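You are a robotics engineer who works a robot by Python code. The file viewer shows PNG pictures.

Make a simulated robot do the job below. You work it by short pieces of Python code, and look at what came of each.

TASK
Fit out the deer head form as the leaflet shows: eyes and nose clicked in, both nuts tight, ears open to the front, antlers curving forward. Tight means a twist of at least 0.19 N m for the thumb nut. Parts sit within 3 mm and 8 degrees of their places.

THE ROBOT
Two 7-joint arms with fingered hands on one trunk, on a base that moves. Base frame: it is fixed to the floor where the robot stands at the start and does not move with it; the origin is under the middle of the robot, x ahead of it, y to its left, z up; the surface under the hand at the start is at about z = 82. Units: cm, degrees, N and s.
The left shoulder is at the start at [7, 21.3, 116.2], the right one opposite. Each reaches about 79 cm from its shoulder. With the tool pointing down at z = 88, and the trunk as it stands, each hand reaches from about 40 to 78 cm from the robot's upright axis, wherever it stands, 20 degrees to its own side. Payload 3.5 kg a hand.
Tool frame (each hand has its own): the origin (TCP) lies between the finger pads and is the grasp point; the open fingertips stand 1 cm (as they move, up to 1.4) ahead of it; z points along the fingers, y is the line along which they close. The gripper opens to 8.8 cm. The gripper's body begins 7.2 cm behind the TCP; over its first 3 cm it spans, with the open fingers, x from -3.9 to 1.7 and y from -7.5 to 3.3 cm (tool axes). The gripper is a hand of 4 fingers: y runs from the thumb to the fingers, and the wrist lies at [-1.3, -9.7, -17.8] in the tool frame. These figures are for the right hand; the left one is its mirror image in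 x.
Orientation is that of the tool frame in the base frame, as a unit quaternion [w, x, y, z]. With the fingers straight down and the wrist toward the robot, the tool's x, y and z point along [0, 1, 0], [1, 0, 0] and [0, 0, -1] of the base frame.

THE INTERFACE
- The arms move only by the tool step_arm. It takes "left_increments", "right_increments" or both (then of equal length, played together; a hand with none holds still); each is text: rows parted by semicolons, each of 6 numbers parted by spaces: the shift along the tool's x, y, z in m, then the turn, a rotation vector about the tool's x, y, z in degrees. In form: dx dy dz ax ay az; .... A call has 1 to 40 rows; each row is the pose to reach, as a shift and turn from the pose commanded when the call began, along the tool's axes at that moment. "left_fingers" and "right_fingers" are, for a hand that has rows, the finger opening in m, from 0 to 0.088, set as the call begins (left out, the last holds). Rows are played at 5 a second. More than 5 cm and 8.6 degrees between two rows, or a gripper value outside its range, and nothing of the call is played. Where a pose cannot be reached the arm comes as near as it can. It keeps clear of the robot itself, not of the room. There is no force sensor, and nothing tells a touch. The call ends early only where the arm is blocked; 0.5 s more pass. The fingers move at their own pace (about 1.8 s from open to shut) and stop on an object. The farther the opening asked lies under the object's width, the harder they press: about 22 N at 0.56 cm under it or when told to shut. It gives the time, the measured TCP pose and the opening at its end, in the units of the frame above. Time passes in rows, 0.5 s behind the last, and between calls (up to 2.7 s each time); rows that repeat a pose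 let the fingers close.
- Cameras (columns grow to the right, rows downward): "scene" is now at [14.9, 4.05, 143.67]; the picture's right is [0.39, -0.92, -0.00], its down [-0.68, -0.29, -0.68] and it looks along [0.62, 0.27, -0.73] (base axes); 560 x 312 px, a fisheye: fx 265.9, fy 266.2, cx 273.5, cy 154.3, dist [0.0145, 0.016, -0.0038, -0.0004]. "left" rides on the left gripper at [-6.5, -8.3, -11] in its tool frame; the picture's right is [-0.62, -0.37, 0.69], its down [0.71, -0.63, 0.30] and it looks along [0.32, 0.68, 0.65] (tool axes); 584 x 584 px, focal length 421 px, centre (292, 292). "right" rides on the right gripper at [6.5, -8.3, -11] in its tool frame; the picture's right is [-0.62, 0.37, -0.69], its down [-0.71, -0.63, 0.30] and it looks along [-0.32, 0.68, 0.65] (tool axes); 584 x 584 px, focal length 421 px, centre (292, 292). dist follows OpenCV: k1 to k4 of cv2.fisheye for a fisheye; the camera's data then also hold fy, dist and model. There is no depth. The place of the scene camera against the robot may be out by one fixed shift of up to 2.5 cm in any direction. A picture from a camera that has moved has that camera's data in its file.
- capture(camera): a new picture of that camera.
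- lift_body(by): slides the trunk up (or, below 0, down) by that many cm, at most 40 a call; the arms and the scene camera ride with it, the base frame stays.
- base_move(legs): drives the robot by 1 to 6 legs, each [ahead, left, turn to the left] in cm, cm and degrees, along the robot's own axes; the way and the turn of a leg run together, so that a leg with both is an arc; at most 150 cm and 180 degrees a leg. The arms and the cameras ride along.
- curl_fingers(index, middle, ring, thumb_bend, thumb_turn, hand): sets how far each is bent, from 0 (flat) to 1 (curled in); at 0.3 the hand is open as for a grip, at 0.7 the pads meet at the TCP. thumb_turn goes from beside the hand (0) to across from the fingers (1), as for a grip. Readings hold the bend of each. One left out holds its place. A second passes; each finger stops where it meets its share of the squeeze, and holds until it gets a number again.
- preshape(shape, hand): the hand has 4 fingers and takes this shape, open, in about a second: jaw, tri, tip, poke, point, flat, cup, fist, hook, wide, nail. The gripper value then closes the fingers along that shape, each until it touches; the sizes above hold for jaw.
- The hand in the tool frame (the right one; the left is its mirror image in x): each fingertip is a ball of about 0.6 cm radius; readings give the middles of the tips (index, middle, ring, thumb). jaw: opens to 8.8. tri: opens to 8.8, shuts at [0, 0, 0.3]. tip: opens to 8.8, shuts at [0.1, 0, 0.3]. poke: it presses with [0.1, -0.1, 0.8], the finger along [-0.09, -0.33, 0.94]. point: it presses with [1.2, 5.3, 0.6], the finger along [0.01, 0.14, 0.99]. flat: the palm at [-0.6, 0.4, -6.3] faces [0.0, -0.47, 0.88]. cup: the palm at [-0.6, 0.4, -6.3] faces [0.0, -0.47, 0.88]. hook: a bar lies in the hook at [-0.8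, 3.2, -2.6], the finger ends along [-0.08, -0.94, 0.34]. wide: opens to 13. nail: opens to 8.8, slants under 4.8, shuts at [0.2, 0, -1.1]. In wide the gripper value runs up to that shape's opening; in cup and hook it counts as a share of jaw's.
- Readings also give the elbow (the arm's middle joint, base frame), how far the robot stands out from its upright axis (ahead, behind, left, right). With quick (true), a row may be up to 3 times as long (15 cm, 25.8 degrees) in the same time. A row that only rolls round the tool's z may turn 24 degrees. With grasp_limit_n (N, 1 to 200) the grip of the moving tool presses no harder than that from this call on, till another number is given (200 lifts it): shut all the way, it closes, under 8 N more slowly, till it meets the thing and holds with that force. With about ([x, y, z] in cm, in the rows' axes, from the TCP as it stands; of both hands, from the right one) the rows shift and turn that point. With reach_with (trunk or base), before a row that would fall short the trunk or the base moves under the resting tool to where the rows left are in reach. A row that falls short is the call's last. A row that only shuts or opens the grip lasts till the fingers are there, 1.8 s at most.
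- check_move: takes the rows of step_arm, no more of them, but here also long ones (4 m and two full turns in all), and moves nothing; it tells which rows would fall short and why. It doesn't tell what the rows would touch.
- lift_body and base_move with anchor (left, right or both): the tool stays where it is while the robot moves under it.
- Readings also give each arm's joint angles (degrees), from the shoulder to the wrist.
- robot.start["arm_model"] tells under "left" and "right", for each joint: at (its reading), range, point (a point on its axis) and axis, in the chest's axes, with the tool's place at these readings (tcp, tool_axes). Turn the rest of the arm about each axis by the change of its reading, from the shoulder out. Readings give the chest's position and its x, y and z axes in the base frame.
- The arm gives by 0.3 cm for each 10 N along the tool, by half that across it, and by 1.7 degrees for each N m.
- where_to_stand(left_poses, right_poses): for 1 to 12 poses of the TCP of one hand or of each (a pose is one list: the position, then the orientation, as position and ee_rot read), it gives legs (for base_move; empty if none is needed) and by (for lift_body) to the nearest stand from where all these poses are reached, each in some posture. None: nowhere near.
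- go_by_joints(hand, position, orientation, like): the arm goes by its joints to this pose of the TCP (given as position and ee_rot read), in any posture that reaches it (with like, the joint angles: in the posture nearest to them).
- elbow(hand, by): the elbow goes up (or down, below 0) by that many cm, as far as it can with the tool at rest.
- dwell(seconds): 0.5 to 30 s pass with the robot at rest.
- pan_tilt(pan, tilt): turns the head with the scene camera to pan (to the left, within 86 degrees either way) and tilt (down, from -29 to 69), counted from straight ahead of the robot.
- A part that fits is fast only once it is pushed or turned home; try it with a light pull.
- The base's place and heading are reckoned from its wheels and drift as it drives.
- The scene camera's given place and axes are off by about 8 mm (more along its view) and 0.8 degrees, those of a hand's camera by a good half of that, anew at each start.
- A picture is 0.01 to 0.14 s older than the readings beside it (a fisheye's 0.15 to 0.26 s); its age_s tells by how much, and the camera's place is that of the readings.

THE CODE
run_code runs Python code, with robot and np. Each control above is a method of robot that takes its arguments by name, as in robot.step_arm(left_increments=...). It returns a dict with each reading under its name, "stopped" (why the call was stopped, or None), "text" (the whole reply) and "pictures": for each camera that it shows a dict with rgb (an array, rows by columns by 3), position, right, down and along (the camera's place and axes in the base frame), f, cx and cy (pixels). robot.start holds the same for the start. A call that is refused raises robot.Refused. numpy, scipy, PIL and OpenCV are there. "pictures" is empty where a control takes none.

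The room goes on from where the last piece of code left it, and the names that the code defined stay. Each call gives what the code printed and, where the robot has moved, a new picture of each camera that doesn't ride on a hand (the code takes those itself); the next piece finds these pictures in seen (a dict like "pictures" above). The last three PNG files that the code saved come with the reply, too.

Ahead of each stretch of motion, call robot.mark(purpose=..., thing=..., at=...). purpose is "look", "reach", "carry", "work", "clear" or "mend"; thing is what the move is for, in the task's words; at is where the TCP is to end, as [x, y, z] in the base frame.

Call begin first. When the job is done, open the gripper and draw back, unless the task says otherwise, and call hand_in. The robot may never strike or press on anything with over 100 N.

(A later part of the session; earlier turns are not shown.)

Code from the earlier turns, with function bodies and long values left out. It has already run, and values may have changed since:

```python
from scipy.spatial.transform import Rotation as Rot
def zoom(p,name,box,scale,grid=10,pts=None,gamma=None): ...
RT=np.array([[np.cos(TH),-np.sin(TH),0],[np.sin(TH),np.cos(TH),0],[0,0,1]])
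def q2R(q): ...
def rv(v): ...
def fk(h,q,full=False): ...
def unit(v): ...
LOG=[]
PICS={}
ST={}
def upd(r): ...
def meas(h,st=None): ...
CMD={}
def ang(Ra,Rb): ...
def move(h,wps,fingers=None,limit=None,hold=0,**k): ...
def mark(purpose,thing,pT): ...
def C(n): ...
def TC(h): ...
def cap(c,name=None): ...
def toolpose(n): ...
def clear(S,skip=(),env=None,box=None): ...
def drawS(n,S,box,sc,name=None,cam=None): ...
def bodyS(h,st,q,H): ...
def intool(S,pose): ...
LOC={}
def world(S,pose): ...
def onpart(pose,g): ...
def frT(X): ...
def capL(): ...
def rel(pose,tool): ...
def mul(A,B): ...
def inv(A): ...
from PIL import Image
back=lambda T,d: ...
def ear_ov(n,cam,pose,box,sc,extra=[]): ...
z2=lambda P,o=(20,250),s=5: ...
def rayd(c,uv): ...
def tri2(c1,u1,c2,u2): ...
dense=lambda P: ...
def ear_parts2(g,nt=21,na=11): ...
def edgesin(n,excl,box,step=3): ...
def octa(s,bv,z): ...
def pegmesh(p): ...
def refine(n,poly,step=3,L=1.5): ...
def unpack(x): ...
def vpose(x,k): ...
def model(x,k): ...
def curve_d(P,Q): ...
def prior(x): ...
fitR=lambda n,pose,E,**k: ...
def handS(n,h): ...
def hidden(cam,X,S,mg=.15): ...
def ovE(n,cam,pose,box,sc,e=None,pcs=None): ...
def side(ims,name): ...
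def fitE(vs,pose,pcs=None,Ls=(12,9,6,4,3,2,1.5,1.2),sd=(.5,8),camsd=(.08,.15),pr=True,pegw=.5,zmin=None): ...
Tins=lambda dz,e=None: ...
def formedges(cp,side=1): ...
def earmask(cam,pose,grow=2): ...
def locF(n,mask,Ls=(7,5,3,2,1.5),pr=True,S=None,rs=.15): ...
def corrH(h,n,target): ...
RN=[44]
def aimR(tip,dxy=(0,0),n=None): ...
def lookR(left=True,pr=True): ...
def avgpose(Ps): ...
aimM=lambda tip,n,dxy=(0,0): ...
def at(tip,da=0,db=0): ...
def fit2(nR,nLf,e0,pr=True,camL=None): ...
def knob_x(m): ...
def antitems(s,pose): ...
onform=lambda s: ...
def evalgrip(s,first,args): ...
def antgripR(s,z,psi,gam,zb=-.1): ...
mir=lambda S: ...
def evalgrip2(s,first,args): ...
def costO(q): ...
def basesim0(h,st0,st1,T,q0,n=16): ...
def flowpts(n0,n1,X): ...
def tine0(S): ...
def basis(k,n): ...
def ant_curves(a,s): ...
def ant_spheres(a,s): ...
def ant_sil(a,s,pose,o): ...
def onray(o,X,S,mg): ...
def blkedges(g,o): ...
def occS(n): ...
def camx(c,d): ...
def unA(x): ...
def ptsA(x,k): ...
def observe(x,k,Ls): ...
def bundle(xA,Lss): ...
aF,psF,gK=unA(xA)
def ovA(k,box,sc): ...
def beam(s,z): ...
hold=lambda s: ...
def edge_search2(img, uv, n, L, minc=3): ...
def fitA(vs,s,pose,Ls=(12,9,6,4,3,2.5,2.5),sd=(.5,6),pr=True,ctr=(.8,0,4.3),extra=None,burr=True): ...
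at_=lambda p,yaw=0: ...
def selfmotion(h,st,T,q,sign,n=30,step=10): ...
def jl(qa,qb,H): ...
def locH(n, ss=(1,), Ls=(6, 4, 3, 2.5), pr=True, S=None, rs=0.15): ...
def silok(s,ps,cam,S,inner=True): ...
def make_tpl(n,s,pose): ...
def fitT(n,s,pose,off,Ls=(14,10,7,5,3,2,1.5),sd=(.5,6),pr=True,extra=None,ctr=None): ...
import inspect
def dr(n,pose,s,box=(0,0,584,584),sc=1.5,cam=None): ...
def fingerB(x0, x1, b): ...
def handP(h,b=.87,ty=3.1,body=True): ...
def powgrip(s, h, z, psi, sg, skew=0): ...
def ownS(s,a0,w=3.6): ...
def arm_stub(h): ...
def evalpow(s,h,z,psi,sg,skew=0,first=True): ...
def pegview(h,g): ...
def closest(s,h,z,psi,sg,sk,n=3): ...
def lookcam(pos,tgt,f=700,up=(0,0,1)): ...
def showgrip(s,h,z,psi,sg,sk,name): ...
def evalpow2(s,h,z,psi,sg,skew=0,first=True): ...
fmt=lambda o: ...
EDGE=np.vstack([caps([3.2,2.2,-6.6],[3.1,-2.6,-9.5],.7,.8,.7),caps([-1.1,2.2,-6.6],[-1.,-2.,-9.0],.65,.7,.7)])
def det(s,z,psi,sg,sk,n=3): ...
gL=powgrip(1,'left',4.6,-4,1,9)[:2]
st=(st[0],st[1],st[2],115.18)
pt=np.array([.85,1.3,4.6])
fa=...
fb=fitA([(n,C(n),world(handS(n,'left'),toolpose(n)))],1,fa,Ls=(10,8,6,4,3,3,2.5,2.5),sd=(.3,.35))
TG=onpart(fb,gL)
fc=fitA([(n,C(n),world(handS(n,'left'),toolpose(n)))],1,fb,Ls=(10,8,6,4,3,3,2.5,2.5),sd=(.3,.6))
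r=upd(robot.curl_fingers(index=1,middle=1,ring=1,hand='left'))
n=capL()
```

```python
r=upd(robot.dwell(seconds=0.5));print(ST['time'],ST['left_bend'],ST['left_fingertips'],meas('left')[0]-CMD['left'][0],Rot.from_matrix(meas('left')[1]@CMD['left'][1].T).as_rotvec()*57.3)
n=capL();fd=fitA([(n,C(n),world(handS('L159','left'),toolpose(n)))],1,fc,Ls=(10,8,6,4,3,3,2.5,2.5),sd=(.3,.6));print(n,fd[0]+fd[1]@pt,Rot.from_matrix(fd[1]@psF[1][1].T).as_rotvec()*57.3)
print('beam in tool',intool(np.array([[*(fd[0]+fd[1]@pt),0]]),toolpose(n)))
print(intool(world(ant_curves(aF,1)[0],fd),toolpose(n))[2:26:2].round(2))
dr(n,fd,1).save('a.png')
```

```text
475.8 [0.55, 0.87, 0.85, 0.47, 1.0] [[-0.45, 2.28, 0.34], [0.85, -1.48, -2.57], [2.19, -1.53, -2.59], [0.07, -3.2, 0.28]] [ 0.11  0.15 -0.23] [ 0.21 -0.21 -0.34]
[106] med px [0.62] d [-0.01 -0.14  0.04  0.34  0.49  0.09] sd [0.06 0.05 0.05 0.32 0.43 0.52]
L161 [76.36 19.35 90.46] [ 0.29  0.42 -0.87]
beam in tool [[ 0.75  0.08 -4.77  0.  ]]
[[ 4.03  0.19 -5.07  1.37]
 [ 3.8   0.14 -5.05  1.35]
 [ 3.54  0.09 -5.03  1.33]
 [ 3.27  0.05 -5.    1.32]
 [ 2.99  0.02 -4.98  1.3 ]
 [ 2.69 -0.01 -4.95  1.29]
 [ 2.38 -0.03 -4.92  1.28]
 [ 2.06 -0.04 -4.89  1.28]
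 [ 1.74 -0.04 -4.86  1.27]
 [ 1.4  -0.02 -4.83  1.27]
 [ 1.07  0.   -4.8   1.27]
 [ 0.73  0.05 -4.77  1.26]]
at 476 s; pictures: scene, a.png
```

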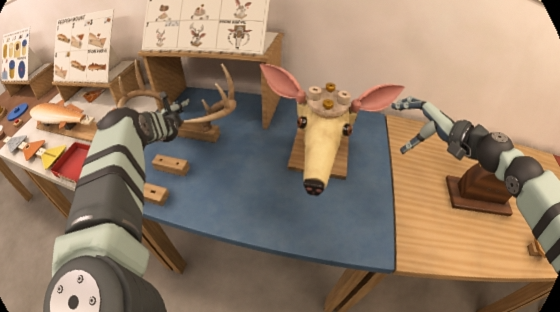

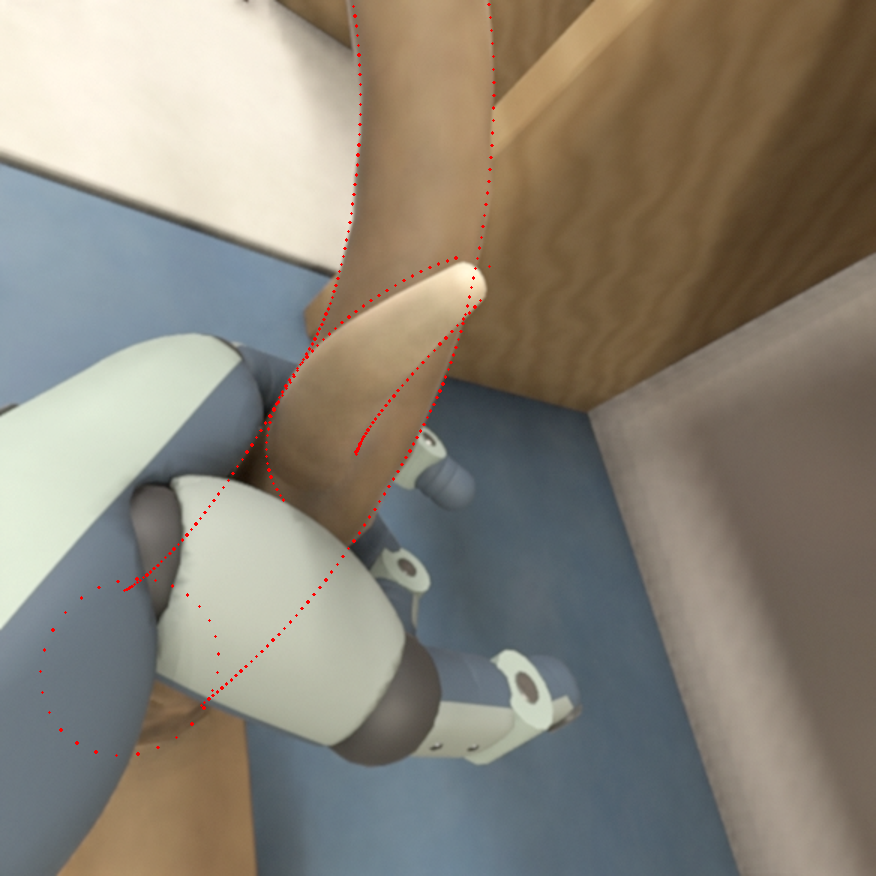

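```python
r=upd(robot.dwell(seconds=0.5));print(ST['time'],ST['left_bend'],ST['left_fingertips'],meas('left')[0]-CMD['left'][0],Rot.from_matrix(meas('left')[1]@CMD['left'][1].T).as_rotvec()*57.3)
def onx(uv,x):
    q=TC('left');d=q['along']+q['right']*(uv[0]-q['cx'])/q['f']+q['down']*(uv[1]-q['cy'])/q['f'];return q['position']+d*(x-q['position'][0])/d[0]
print(onx((270,378),.87-.7),onx((286,296),-.5-.7))
n=capL();fd=fitA([(n,C(n),world(handS('L159','left'),toolpose(n)))],1,fd,Ls=(10,8,6,4,3,3,2.5,2.5),sd=(.3,.6));print(n,fd[0]+fd[1]@pt,Rot.from_matrix(fd[1]@psF[1][1].T).as_rotvec()*57.3)
print('beam in tool',intool(np.array([[*(fd[0]+fd[1]@pt),0]]),toolpose(n)))
side([zoom(PICS[k],None,(100,200,420,560),2.5,0,gamma=.7) for k in('L161',n)],'a.png')
```

```text
476.4 [0.62, 0.92, 0.87, 0.47, 1.0] [[-0.48, 1.51, 0.24], [0.8, -1.58, -3.52], [2.2, -1.82, -2.97], [0.07, -3.2, 0.28]] [-0.02  0.11 -0.03] [ 0.33 -0.4  -0.31]
[ 0.17 -0.51 -2.04] [-1.2   2.44 -0.97]
[108] med px [0.59] d [-0.26 -0.18 -0.03  0.66 -0.12 -0.36] sd [0.06 0.05 0.03 0.25 0.33 0.37]
L162 [76.11 19.17 90.44] [ 0.95  0.31 -1.23]
beam in tool [[ 0.86 -0.09 -4.85  0.  ]]
at 476 s; pictures: scene, a.png
```

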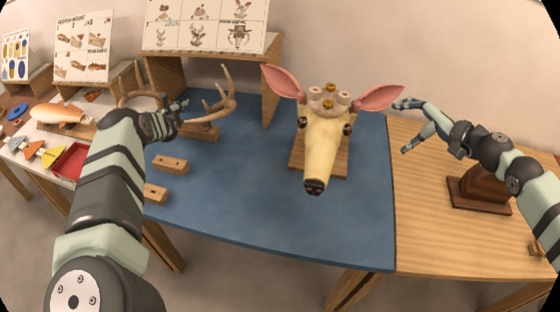

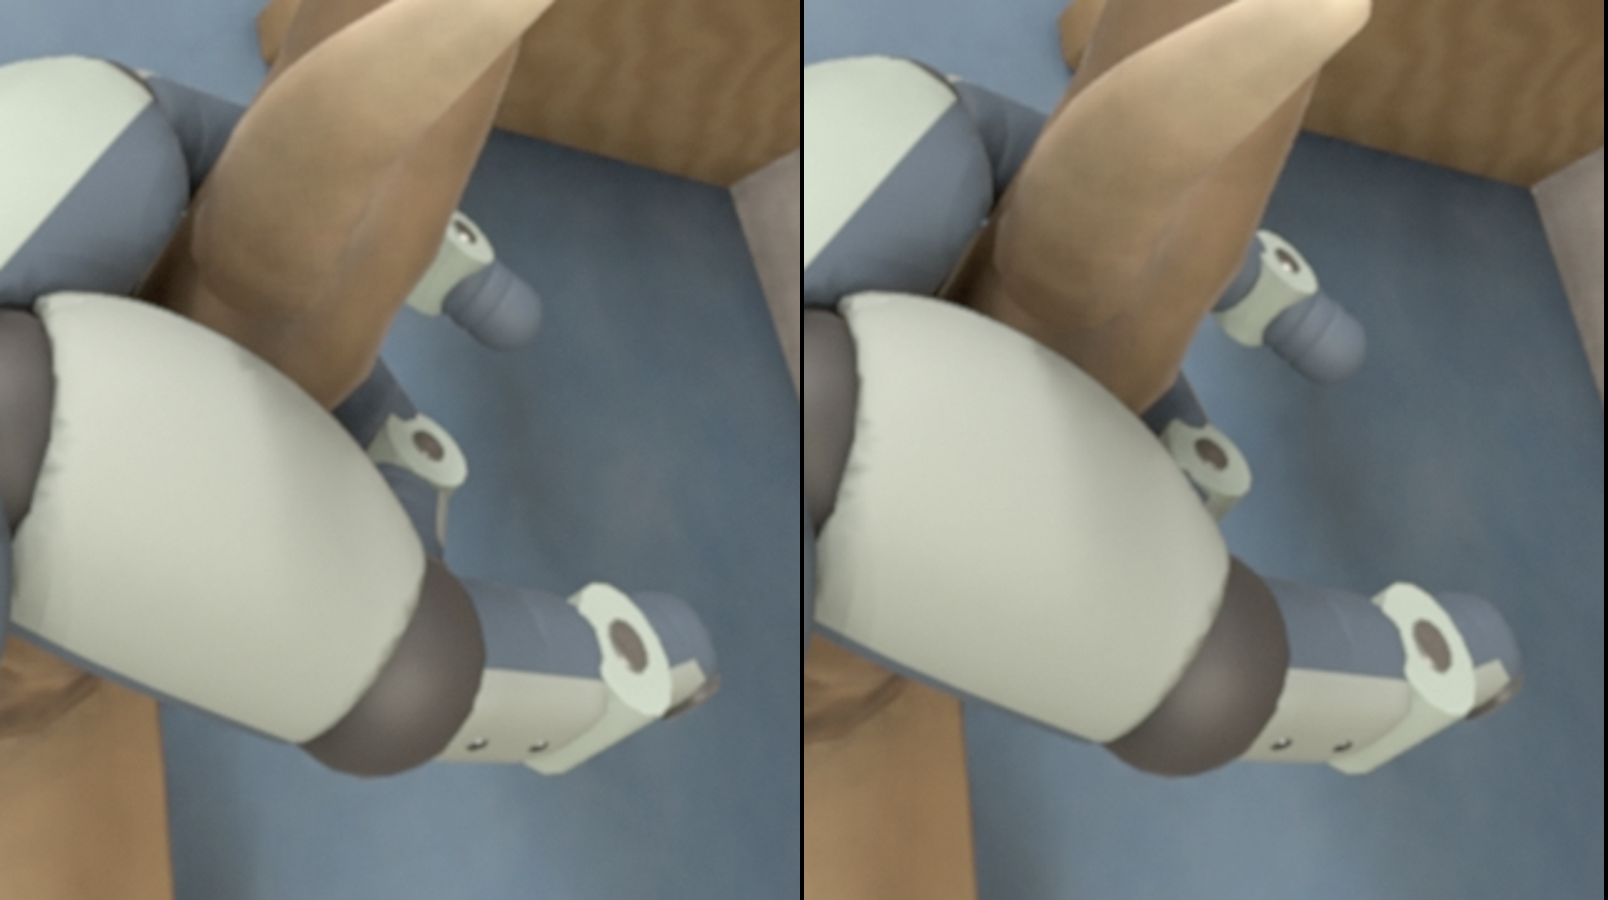

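```python
def stat(h='left'): print(ST['time'],ST[h+'_bend'],ST[h+'_fingertips'],'defl',(meas(h)[0]-CMD[h][0]).round(2),(Rot.from_matrix(meas(h)[1]@CMD[h][1].T).as_rotvec()*57.3).round(2))
r=upd(robot.dwell(seconds=1));stat()
n=capL();fd=fitA([(n,C(n),world(handS('L159','left'),toolpose(n)))],1,fd,Ls=(10,8,6,4,3,3,2.5,2.5),sd=(.3,.6));print(n,fd[0]+fd[1]@pt,Rot.from_matrix(fd[1]@psF[1][1].T).as_rotvec()*57.3)
print('beam in tool',intool(np.array([[*(fd[0]+fd[1]@pt),0]]),toolpose(n)))
dr(n,fd,1).save('a.png')
```

```text
477.4 [0.63, 0.95, 0.87, 0.47, 1.0] [[-0.48, 1.4, 0.27], [0.81, -1.32, -4.1], [2.12, -1.78, -2.88], [0.07, -3.2, 0.28]] defl [ 0.16  0.11 -0.15] [ 0.45 -0.25 -0.27]
[104] med px [0.62] d [ 0.05  0.07  0.    0.09  0.08 -0.19] sd [0.06 0.05 0.03 0.25 0.34 0.37]
L163 [76.16 19.23 90.45] [ 1.04  0.39 -1.41]
beam in tool [[ 0.86 -0.08 -4.93  0.  ]]
at 477 s; pictures: scene, a.png
```

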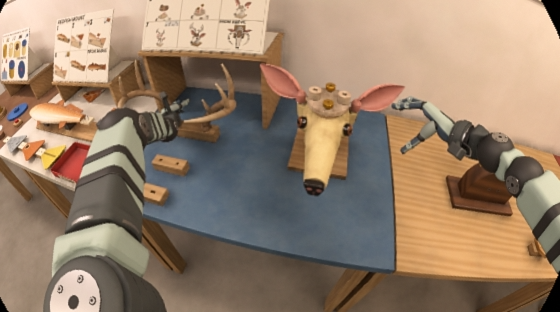

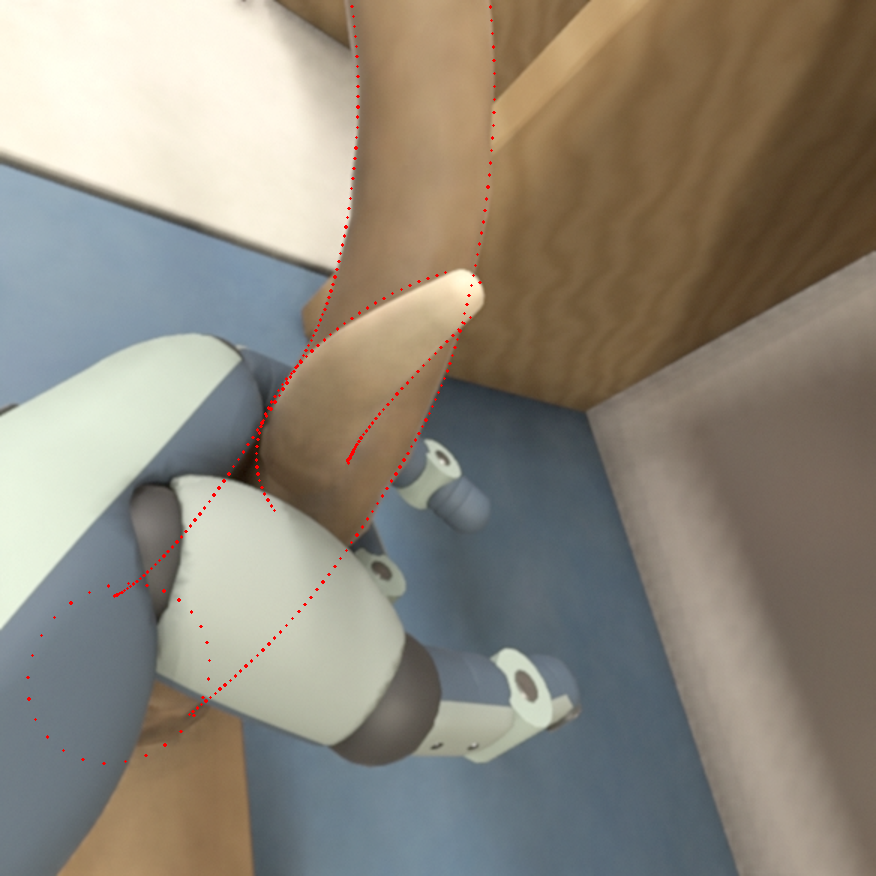

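```python
IH0=rel(toolpose(n),fd);n0=n;P0=toolpose(n)
c,Rc=CMD['left'];c=c+[.06,.12,0];Rc=rv([.3,-.15,-.2])@Rc
mark('carry','left antler',c+[0,0,1.3])
r=move('left',[(c+[0,0,.1],Rc),(c+[0,0,1.3],Rc)],v=.35,w=2);stat()
def inhand(n,prev,s=1,S=None,**k):
    f=fitA([(n,C(n),world(handS('L159','left') if S is None else S,toolpose(n)))],s,mul(toolpose(n),prev),Ls=(10,8,6,4,3,3,2.5,2.5),sd=(.3,1.),**k);return f
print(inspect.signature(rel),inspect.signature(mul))
print(mul(P0,IH0)[0],fd[0],mul(P0,mul(inv(P0),fd))[0])
IH0=mul(inv(P0),fd)
n=capL();fe=inhand(n,IH0);print(n,fe[0]+fe[1]@pt,Rot.from_matrix(fe[1]@psF[1][1].T).as_rotvec()*57.3)
side([dr(n0,fd,1),dr(n,fe,1)],'a.png')
```

```text
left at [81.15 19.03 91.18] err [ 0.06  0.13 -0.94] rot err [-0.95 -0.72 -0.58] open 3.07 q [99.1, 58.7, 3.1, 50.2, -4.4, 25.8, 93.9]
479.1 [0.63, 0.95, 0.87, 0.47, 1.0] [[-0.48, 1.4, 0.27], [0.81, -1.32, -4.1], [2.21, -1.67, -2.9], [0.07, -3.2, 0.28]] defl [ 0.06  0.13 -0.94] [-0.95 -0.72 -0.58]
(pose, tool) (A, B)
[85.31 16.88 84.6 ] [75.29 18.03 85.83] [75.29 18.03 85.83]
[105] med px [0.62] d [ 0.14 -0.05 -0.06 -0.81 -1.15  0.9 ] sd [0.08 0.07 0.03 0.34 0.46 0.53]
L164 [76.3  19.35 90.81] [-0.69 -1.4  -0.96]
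at 479 s; pictures: scene, a.png
```

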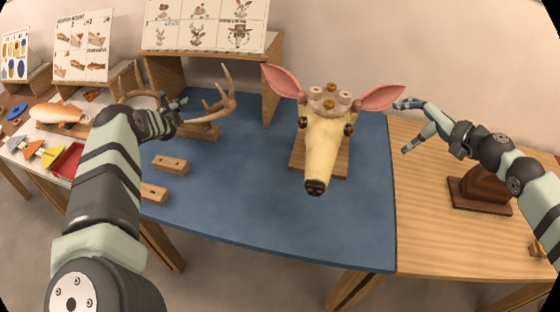

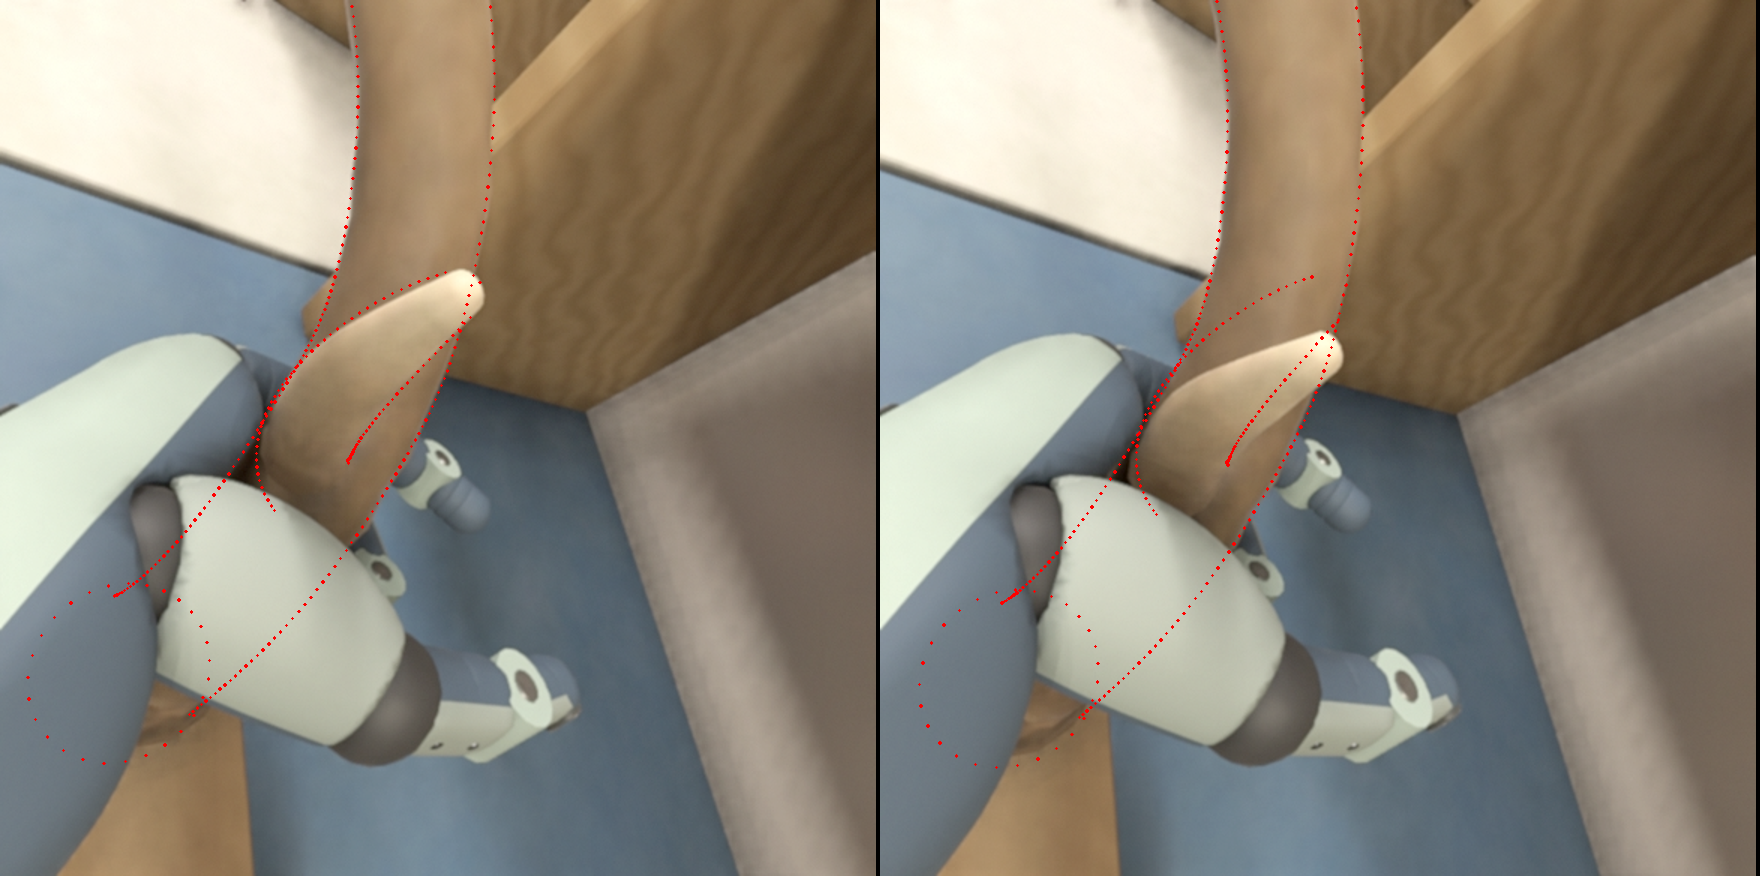

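```python
q=np.array(ST['left_joint angles']);H_=np.vstack([handP('left'),EDGE]);S,p,R=bodyS('left',st,q,H_);print(p,meas('left')[0])
print('hand',fmt(clear(S[:len(H_)],skip=('antL',))));print('arm',fmt(clear(S[len(H_):])))
print([ (l['time'],l.get('stopped'),l['left_position'],l['chest position'] if 'chest position' in l else [k for k in l if 'chest' in k]) for l in LOG[-8:] if 'left_position' in l])
print(LOG[-1].get('text','')[:300])
s=robot.capture(camera='scene');im=s['pictures']['scene']['rgb']
Image.fromarray(im[40:170,100:270]).resize((1360,1040),Image.LANCZOS).save('sc.png')
RN[0]+=1;cap('right','R%d'%RN[0]);Image.fromarray(PICS['R%d'%RN[0]]['rgb']).resize((1168,1168),Image.LANCZOS).save('r.png')
```

```text
[80.74 18.74 92.19] [81.15 19.03 91.18]
hand {'antR': 8.2, 'form': 33.8, 'plate': 37.1, 'top': 37.3, 'earR': 48.4, 'earL': 26.6, 'table': 6.1, 'wall': 23.4, 'shelf': 12.6, 'legR': 24.5, 'legL': 12.5, 'antblk': 2.5, 'earblk': 7.5, 'eyeblk': 15.0, 'fbase': 34.0, 'leaf0': 14.3, 'leaf1': 18.8, 'leaf2': 24.0, 'leaf3': 29.6, 'leaf4': 35.3}
arm {'antR': 5.5, 'antL': 9.1, 'form': 31.4, 'plate': 34.7, 'top': 35.1, 'earR': 47.1, 'earL': 27.2, 'table': 11.0, 'wall': 39.3, 'shelf': 20.1, 'legR': 27.2, 'legL': 27.1, 'antblk': 12.4, 'earblk': 7.9, 'eyeblk': 12.8, 'fbase': 32.9, 'leaf0': 21.9, 'leaf1': 26.7, 'leaf2': 31.9, 'leaf3': 37.3, 'leaf4': 42.7}
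[(471.0, None, [64.31, 46.51, 91.11], [12.8, -27.84, 115.18]), (472.3, None, [67.62, 46.98, 90.86], [12.81, -27.84, 115.18]), (474.0, None, [68.42, 47.36, 90.85], [12.8, -27.79, 115.18]), (475.3, None, [68.46, 47.36, 90.84], [12.9, -27.74, 115.27]), (475.8, None, [68.5, 47.44, 90.59], [12.85, -27.65, 115.24]), (476.4, None, [68.4, 47.36, 90.79], [12.86, -27.6, 115.24]), (477.4, None, [68.56, 47.42, 90.67], [12.9, -27.61, 115.24]), (479.1, None, [68.47, 47.54, 91.18], [13.22, -27.31, 115.15])]
time: 479.1
left_position: [68.47, 47.54, 91.18]
left_ee_rot: [0.675, -0.244, 0.692, -0.077]
left_opening: 3.07
left_shape: fingers
left_bend: [0.63, 0.95, 0.87, 0.47, 1.0]
left_fingertips: [[-0.48, 1.4, 0.27], [0.81, -1.32, -4.1], [2.21, -1.67, -2.9], [0.07, -3.2, 0.28]]
left_joint angles: [99.1, 5
at 479 s; pictures: sc.png, r.png
```

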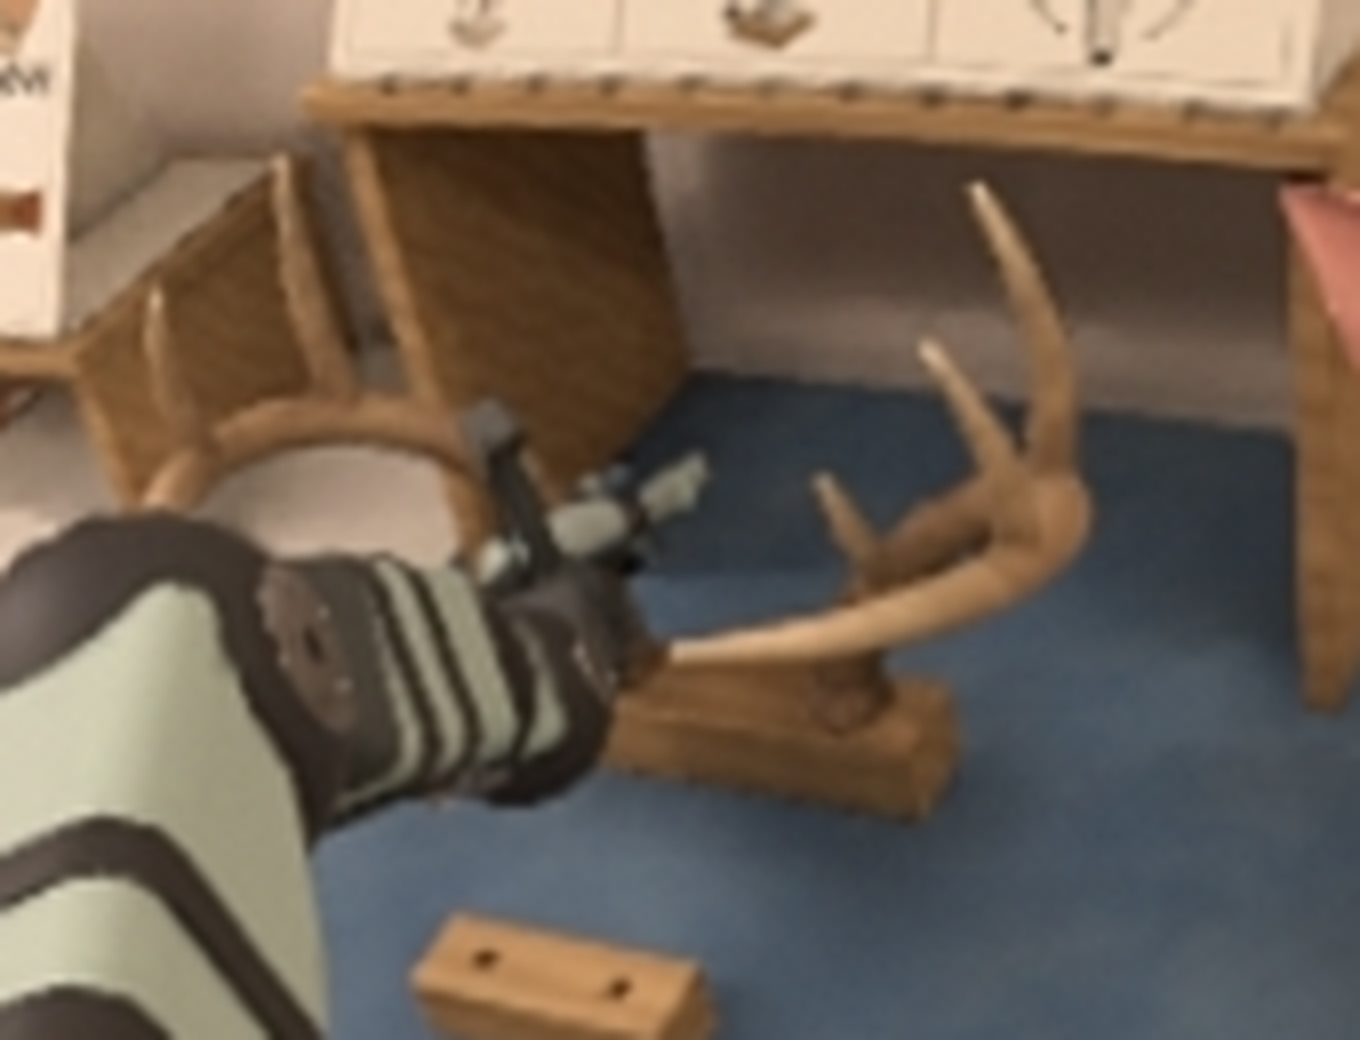

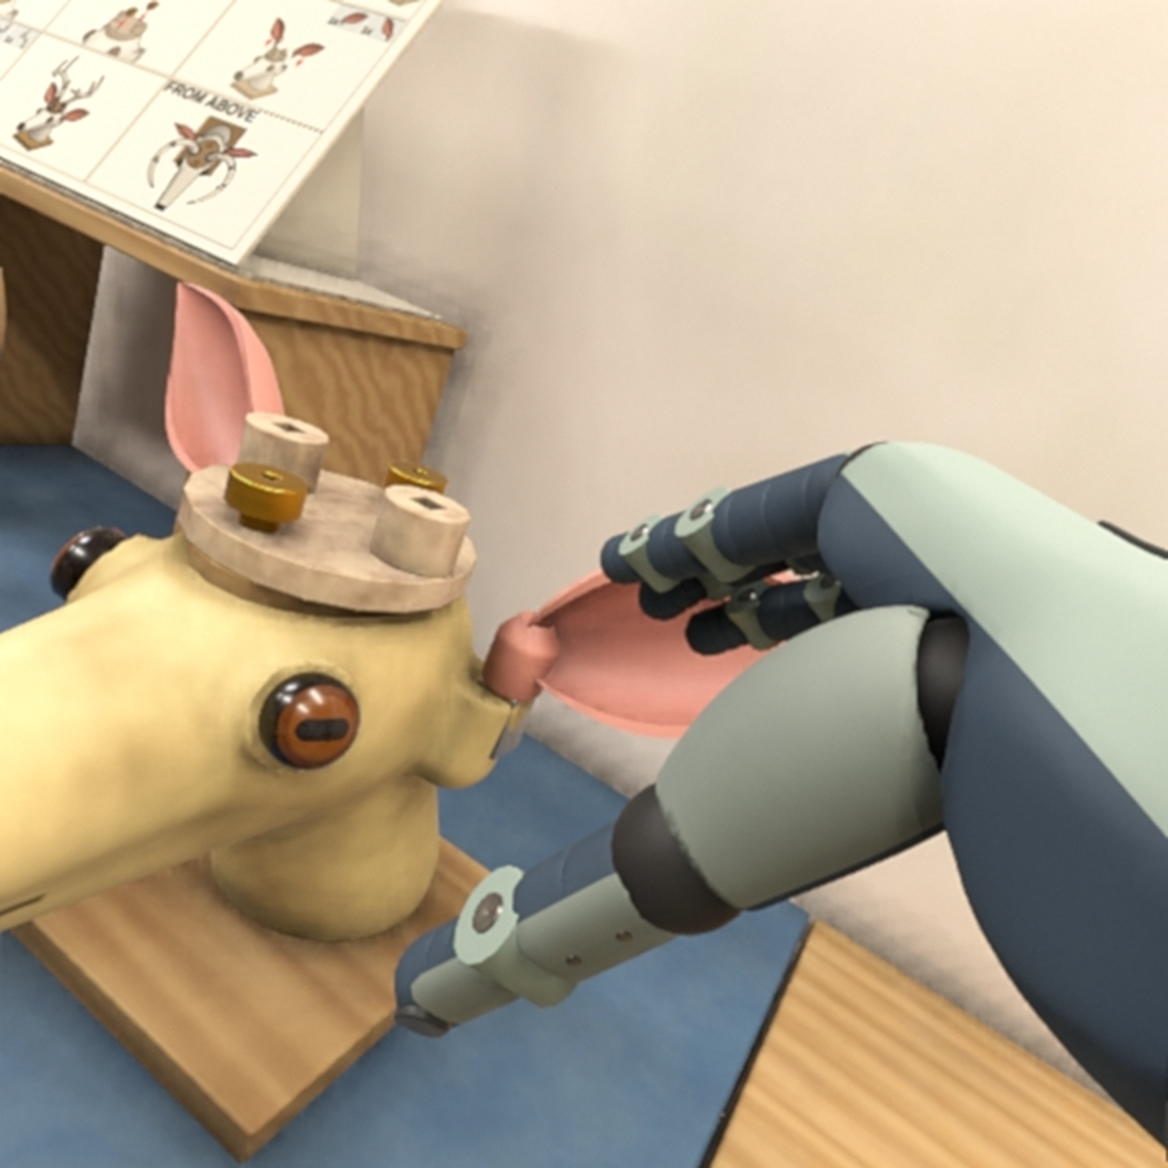

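```python
print([k for k in ST if 'chest' in k])
ka=[k for k in ST if 'chest' in k and 'ax' in k][0];kp=[k for k in ST if 'chest' in k and 'pos' in k][0]
def parts(l,h='left'):
    A=np.array(l[ka]).T;c=np.array(l[kp]);p=np.array(l[h+'_position']);R=q2R(l[h+'_ee_rot']);pf,Rf=fk(h,np.array(l[h+'_joint angles']))[:2]
    return np.array([A[0,2],A[1,2]])*57.3,A@(A.T@(p-c)-pf),A@Rot.from_matrix(A.T@R@Rf.T).as_rotvec()*57.3
for l in LOG[-17:]:
    if 'left_position' in l and ka in l:
        t,dp,dr_=parts(l);print(l['time'],'lean',t.round(2),'chest',l[kp],'tcp-fk',(RT.T@dp).round(2),(RT.T@dr_).round(2),'rightz',l['right_position'])
```

```text
['chest position', 'chest axes']
458.1 lean [0.18 0.1 ] chest [12.7, -27.85, 122.67] tcp-fk [ 0.26 -0.12 -0.08] [-0.02  0.07 -0.02] rightz [75.63, -19.21, 107.56]
460.3 lean [0.18 0.11] chest [12.83, -27.78, 122.41] tcp-fk [ 0.2  -0.   -0.07] [0.12 0.13 0.04] rightz [75.6, -19.19, 107.6]
461.5 lean [0.18 0.1 ] chest [12.72, -27.77, 122.44] tcp-fk [ 0.34 -0.16 -0.13] [0.04 0.12 0.01] rightz [75.67, -19.24, 107.58]
463.5 lean [0.2 0.1] chest [12.76, -27.78, 122.44] tcp-fk [ 0.24 -0.14 -0.15] [ 0.05  0.11 -0.07] rightz [75.7, -19.27, 107.58]
464.3 lean [0.21 0.1 ] chest [12.92, -27.88, 122.45] tcp-fk [ 0.06  0.01 -0.15] [ 0.09  0.3  -0.06] rightz [75.69, -19.25, 107.56]
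466.2 lean [0.25 0.14] chest [12.95, -27.84, 122.36] tcp-fk [ 0.19  0.1  -0.07] [ 0.16  0.16 -0.09] rightz [75.68, -19.11, 107.6]
467.5 lean [0.45 0.34] chest [13.35, -27.29, 122.4] tcp-fk [ 0.33 -0.16 -0.17] [0.08 0.1  0.01] rightz [75.93, -19.06, 107.43]
468.3 lean [0.29 0.17] chest [13.0, -27.6, 122.4] tcp-fk [ 0.23 -0.23 -0.13] [ 0.03  0.15 -0.05] rightz [75.65, -19.15, 107.68]
469.2 lean [0.2 0.1] chest [12.86, -27.77, 122.41] tcp-fk [ 0.07 -0.17 -0.14] [0.08 0.17 0.12] rightz [75.67, -19.1, 107.63]
471.0 lean [0.21 0.11] chest [12.8, -27.84, 115.18] tcp-fk [ 0.2  -0.14 -0.05] [0.07 0.03 0.09] rightz [75.62, -19.1, 107.72]
472.3 lean [0.21 0.1 ] chest [12.81, -27.84, 115.18] tcp-fk [ 0.14 -0.15 -0.13] [0.07 0.09 0.11] rightz [75.6, -19.19, 107.67]
474.0 lean [0.21 0.13] chest [12.8, -27.79, 115.18] tcp-fk [ 0.18 -0.02 -0.  ] [-0.02  0.1   0.13] rightz [75.6, -19.14, 107.66]
475.3 lean [0.21 0.14] chest [12.9, -27.74, 115.27] tcp-fk [ 0.03  0.01 -0.18] [ 0.08  0.12 -0.02] rightz [75.6, -19.15, 107.66]
475.8 lean [0.22 0.18] chest [12.85, -27.65, 115.24] tcp-fk [ 0.21 -0.08 -0.21] [-0.03  0.03 -0.17] rightz [75.68, -19.11, 107.63]
476.4 lean [0.23 0.2 ] chest [12.86, -27.6, 115.24] tcp-fk [ 0.1  -0.24 -0.01] [-0.04 -0.06 -0.03] rightz [75.68, -19.11, 107.63]
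477.4 lean [0.25 0.2 ] chest [12.9, -27.61, 115.24] tcp-fk [ 0.14 -0.13 -0.2 ] [0.12 0.21 0.01] rightz [75.71, -19.13, 107.62]
479.1 lean [0.37 0.38] chest [13.22, -27.31, 115.15] tcp-fk [ 0.07 -0.08 -0.13] [ 0.06  0.14 -0.24] rightz [75.86, -18.86, 107.59]
at 479 s; pictures: none, as the robot has not moved
```

```python
def lean(): A=np.array(ST['chest axes']).T;return (RT.T@np.array([A[0,2],A[1,2],0])*57.3)[:2]
def about(P,c,w,d=(0,0,0)): R=rv(w);return R@(P[0]-c)+c+d,R@P[1]
print('lean now',lean().round(3))
for l in LOG[-8:]: A=np.array(l['chest axes']).T;print(l['time'],(RT.T@np.array([A[0,2],A[1,2],0])*57.3)[:2].round(3))
M0=avgpose([meas('left'),toolpose('L164')]) if False else toolpose('L164');print(M0[0],meas('left')[0])
PC=np.array([75.4,18.1,84.6])
mark('mend','left antler',M0[0])
r=move('left',[about(M0,PC,[-.3,1.1,0],[0,0,.05])],v=.5,w=1.2);stat();print('lean',lean().round(3))
n=capL();side([zoom(PICS[k],None,(0,100,584,584),1.5,0,gamma=.7) for k in('L164',n)],'a.png')
```

```text
lean now [0.48 0.22]
471.0 [0.23 0.03]
472.3 [0.23 0.02]
474.0 [0.24 0.04]
475.3 [0.25 0.06]
475.8 [0.27 0.08]
476.4 [0.29 0.1 ]
477.4 [0.3 0.1]
479.1 [0.48 0.22]
[81.18 19.11 91.25] [81.15 19.03 91.18]
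left at [81.3  19.08 91.13] err [-0.   -0.07 -0.05] rot err [-0.2  -0.62 -0.11] open 2.88 q [95.2, 58.1, 5.0, 46.0, -4.6, 22.8, 95.6]
480.2 [0.65, 0.96, 0.87, 0.47, 1.0] [[-0.52, 1.25, 0.34], [0.83, -1.36, -4.22], [2.17, -1.82, -3.07], [0.07, -3.2, 0.28]] defl [-0.   -0.07 -0.05] [-0.2  -0.62 -0.11]
lean [0.27 0.08]
at 480 s; pictures: scene, a.png
```

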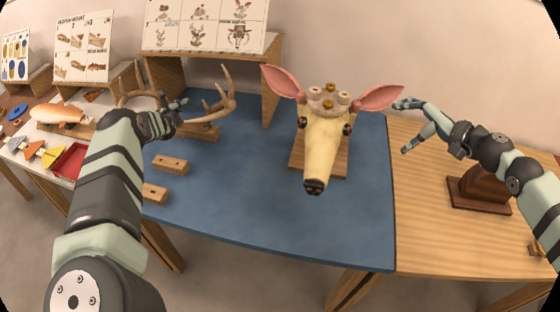

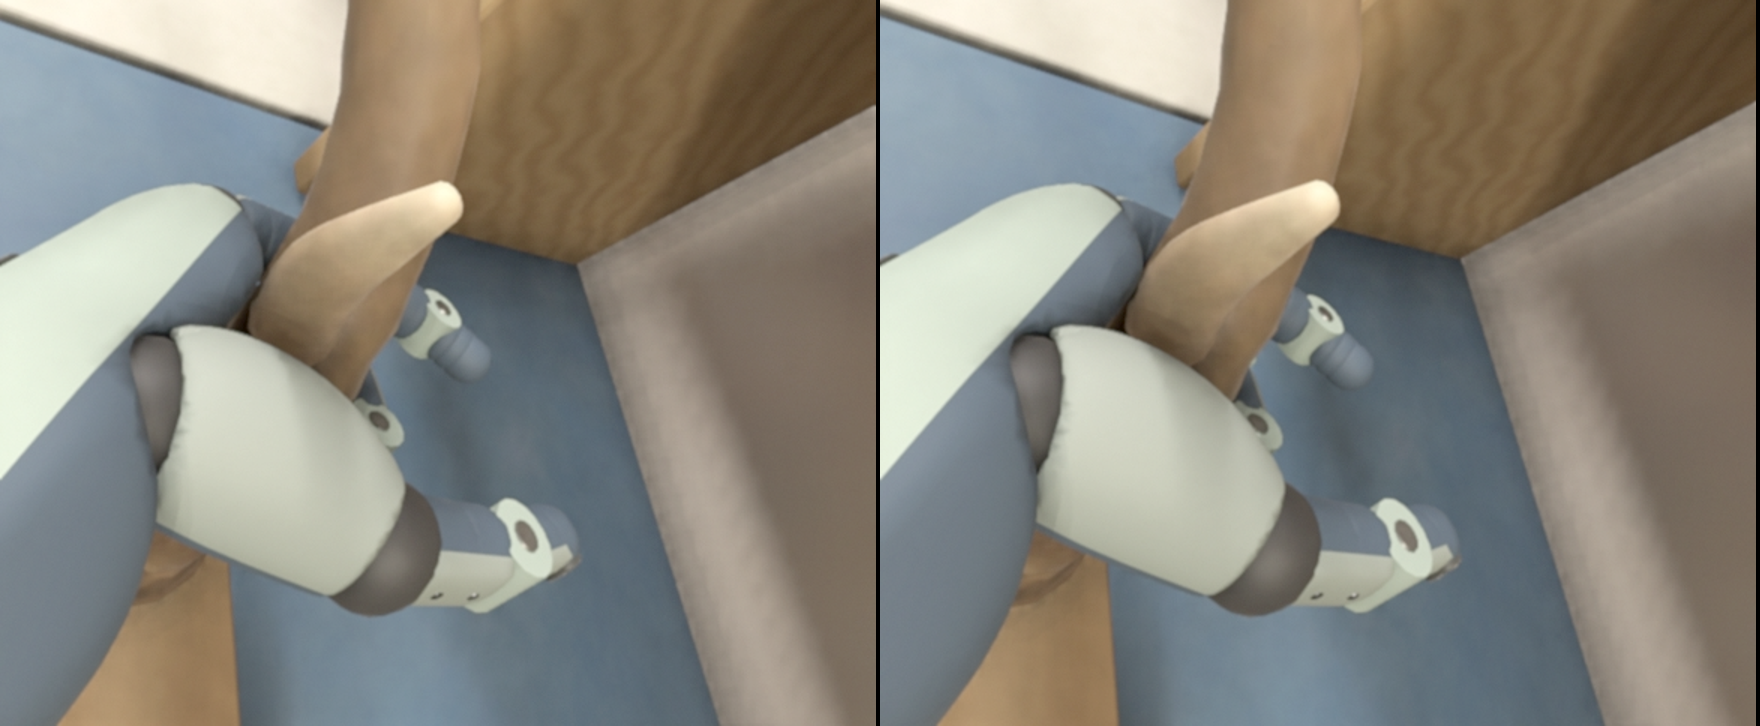

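```python
c,Rc=CMD['left'];nA=n
r=move('left',[(c+[0,0.03,.45],rv([-.1,.6,0])@Rc)],v=.2,w=1);stat();print('lean',lean().round(3))
n=capL();side([zoom(PICS[k],None,(0,100,584,584),1.5,0,gamma=.7) for k in(nA,n)],'a.png');print(toolpose(n)[0]-toolpose(nA)[0],Rot.from_matrix(toolpose(n)[1]@toolpose(nA)[1].T).as_rotvec()*57.3)
```

```text
left at [81.41 19.21 91.38] err [ 0.1   0.04 -0.25] rot err [-0.31 -0.81 -0.02] open 2.87 q [96.9, 58.4, 4.4, 46.9, -4.2, 22.4, 94.9]
481.2 [0.66, 0.96, 0.87, 0.48, 1.0] [[-0.46, 1.06, 0.36], [0.83, -1.36, -4.22], [2.17, -1.82, -3.07], [0.07, -3.2, 0.28]] defl [ 0.1   0.04 -0.25] [-0.31 -0.81 -0.02]
lean [0.31 0.08]
[0.06 0.24 0.34] [-0.11  0.32  0.11]
at 481 s; pictures: scene, a.png
```

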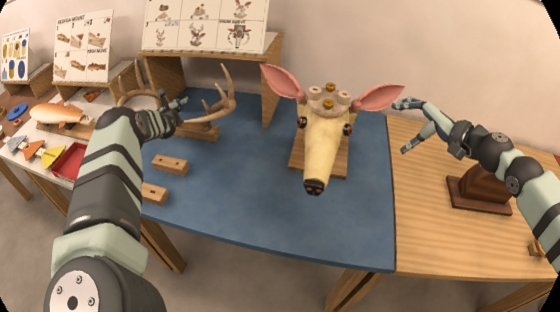

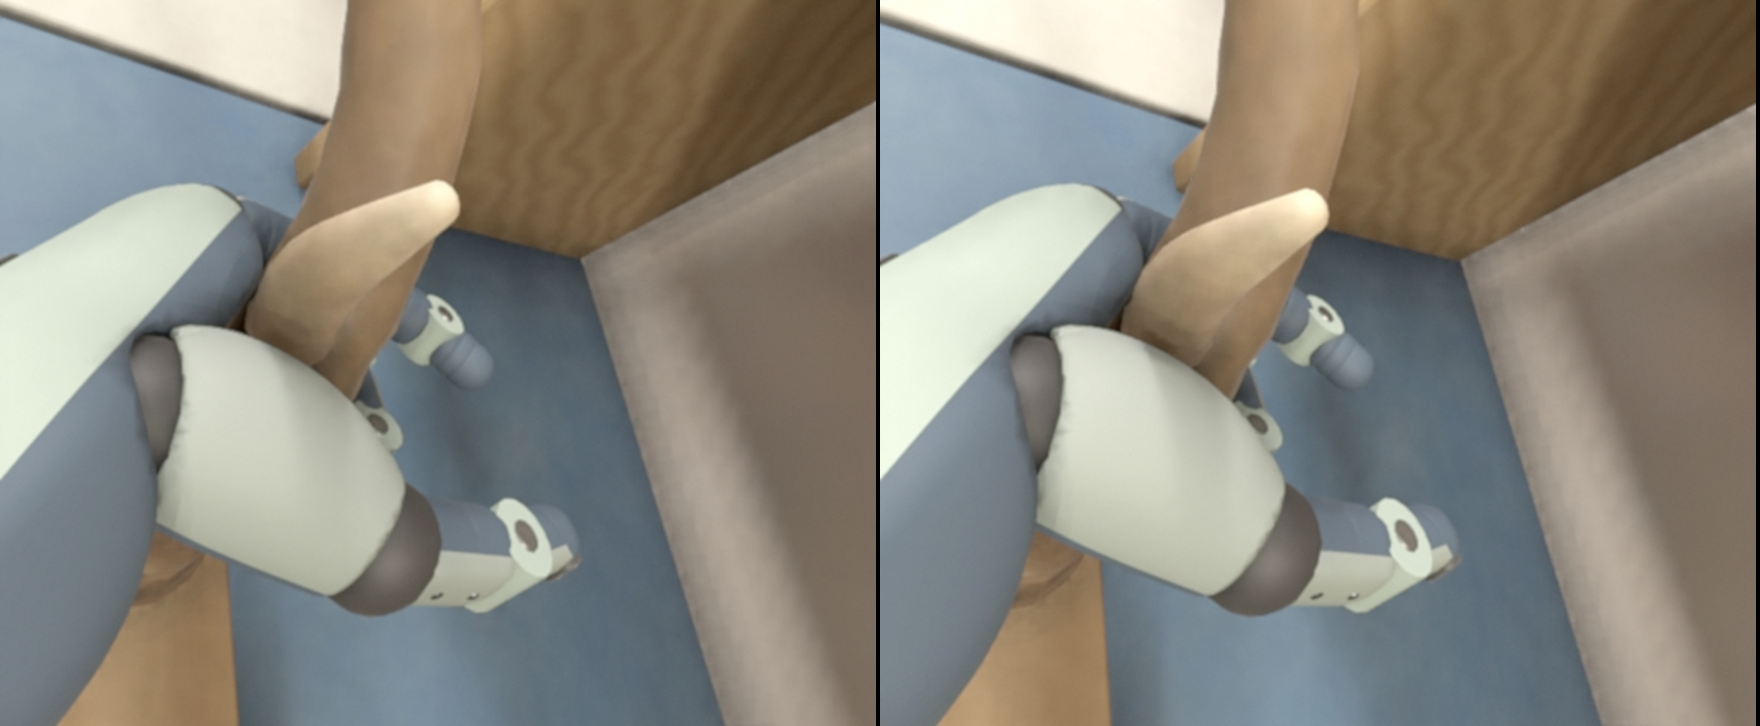

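```python
c,Rc=CMD['left'];nA=n
r=move('left',[(c+[0,0,.5],rv([0,.3,0])@Rc)],v=.2,w=1);stat();print('lean',lean().round(3))
n=capL();side([zoom(PICS[k],None,(0,100,584,584),1.5,0,gamma=.7) for k in(nA,n)],'a.png');print(toolpose(n)[0]-toolpose(nA)[0],Rot.from_matrix(toolpose(n)[1]@toolpose(nA)[1].T).as_rotvec()*57.3)
```

```text
left at [81.37 19.32 91.72] err [ 0.06  0.15 -0.41] rot err [-0.5  -1.13  0.01] open 2.89 q [99.0, 58.8, 3.6, 48.3, -4.2, 22.7, 94.0]
482.4 [0.65, 0.96, 0.9, 0.48, 1.0] [[-0.57, 1.18, 0.36], [0.81, -1.26, -4.25], [2.24, -1.83, -3.41], [0.14, -3.21, 0.36]] defl [ 0.06  0.15 -0.41] [-0.5  -1.13  0.01]
lean [0.39 0.17]
[0.01 0.05 0.33] [-0.22 -0.02  0.09]
at 482 s; pictures: scene, a.png
```

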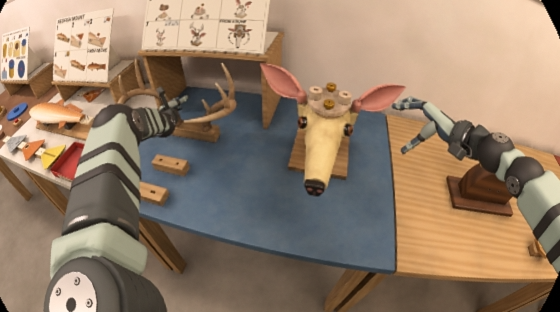

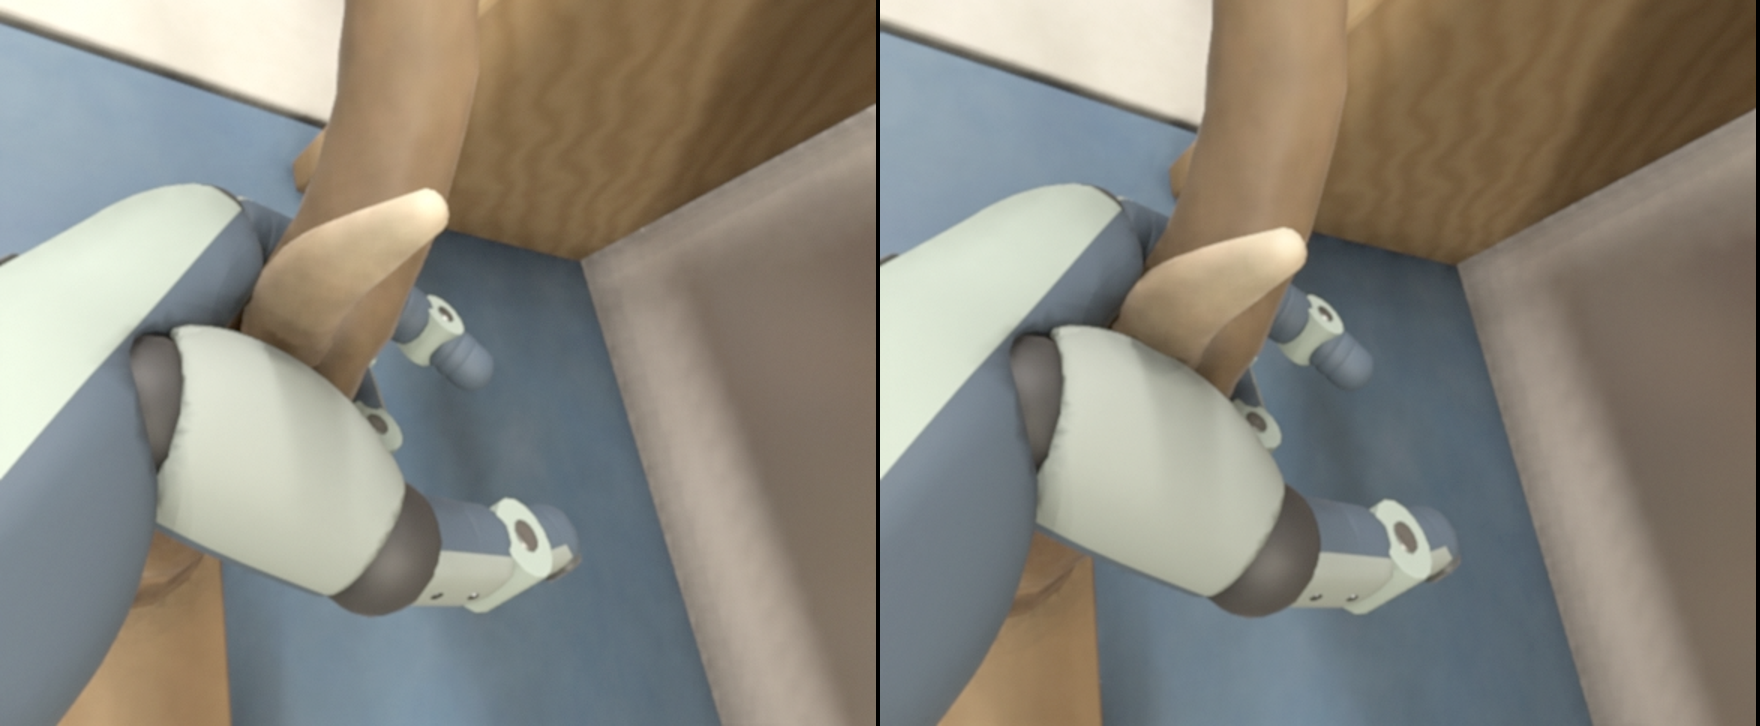

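```python
L0=np.array([.232,.025])
def wrench(peg,L0=L0,h='left',kl=.012):
    m=meas(h);dl=lean()-L0;dirr=unit(m[0][:2]-np.array(st[:2]));rad=dl@dirr;tan=dl@[-dirr[1],dirr[0]];Rr=np.linalg.norm(m[0][:2]-np.array(st[:2]))/100
    Ft=tan/kl/.85;F=np.r_[Ft*np.array([-dirr[1],dirr[0]]),-rad/kl/Rr];M=(Rot.from_matrix(m[1]@CMD[h][1].T).as_rotvec()*57.3-[-dl[1],dl[0],0])/1.7
    print('F',F.round(1),'Mpeg',(M-np.cross((peg-m[0])/100,F)).round(2))
wrench(PC);nA=n
r=move('left',[about(CMD['left'],PC,[-1.6,0,0],[0,0,-.05])],v=.2,w=.6);stat();print('lean',lean().round(3));wrench(PC)
n=capL();side([zoom(PICS[k],None,(0,100,584,584),1.5,0,gamma=.7) for k in(nA,n)],'a.png');print(toolpose(n)[0]-toolpose(nA)[0],Rot.from_matrix(toolpose(n)[1]@toolpose(nA)[1].T).as_rotvec()*57.3)
```

```text
F [ -2.2   3.5 -18.8] Mpeg [-0.69  0.2   0.24]
left at [81.4  19.38 92.01] err [ 0.1   0.   -0.04] rot err [-0.05 -1.25  0.1 ] open 2.87 q [98.4, 59.1, 4.3, 47.0, -4.5, 21.0, 94.7]
483.6 [0.66, 0.96, 0.89, 0.48, 1.0] [[-0.55, 1.08, 0.37], [0.81, -1.26, -4.25], [2.28, -1.98, -3.32], [0.14, -3.21, 0.36]] defl [ 0.1   0.   -0.04] [-0.05 -1.25  0.1 ]
lean [0.31 0.08]
F [-0.2  0.3 -8.1] Mpeg [-0.12 -0.31  0.08]
[0.06 0.07 0.25] [-1.18 -0.09  0.02]
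at 484 s; pictures: scene, a.png
```

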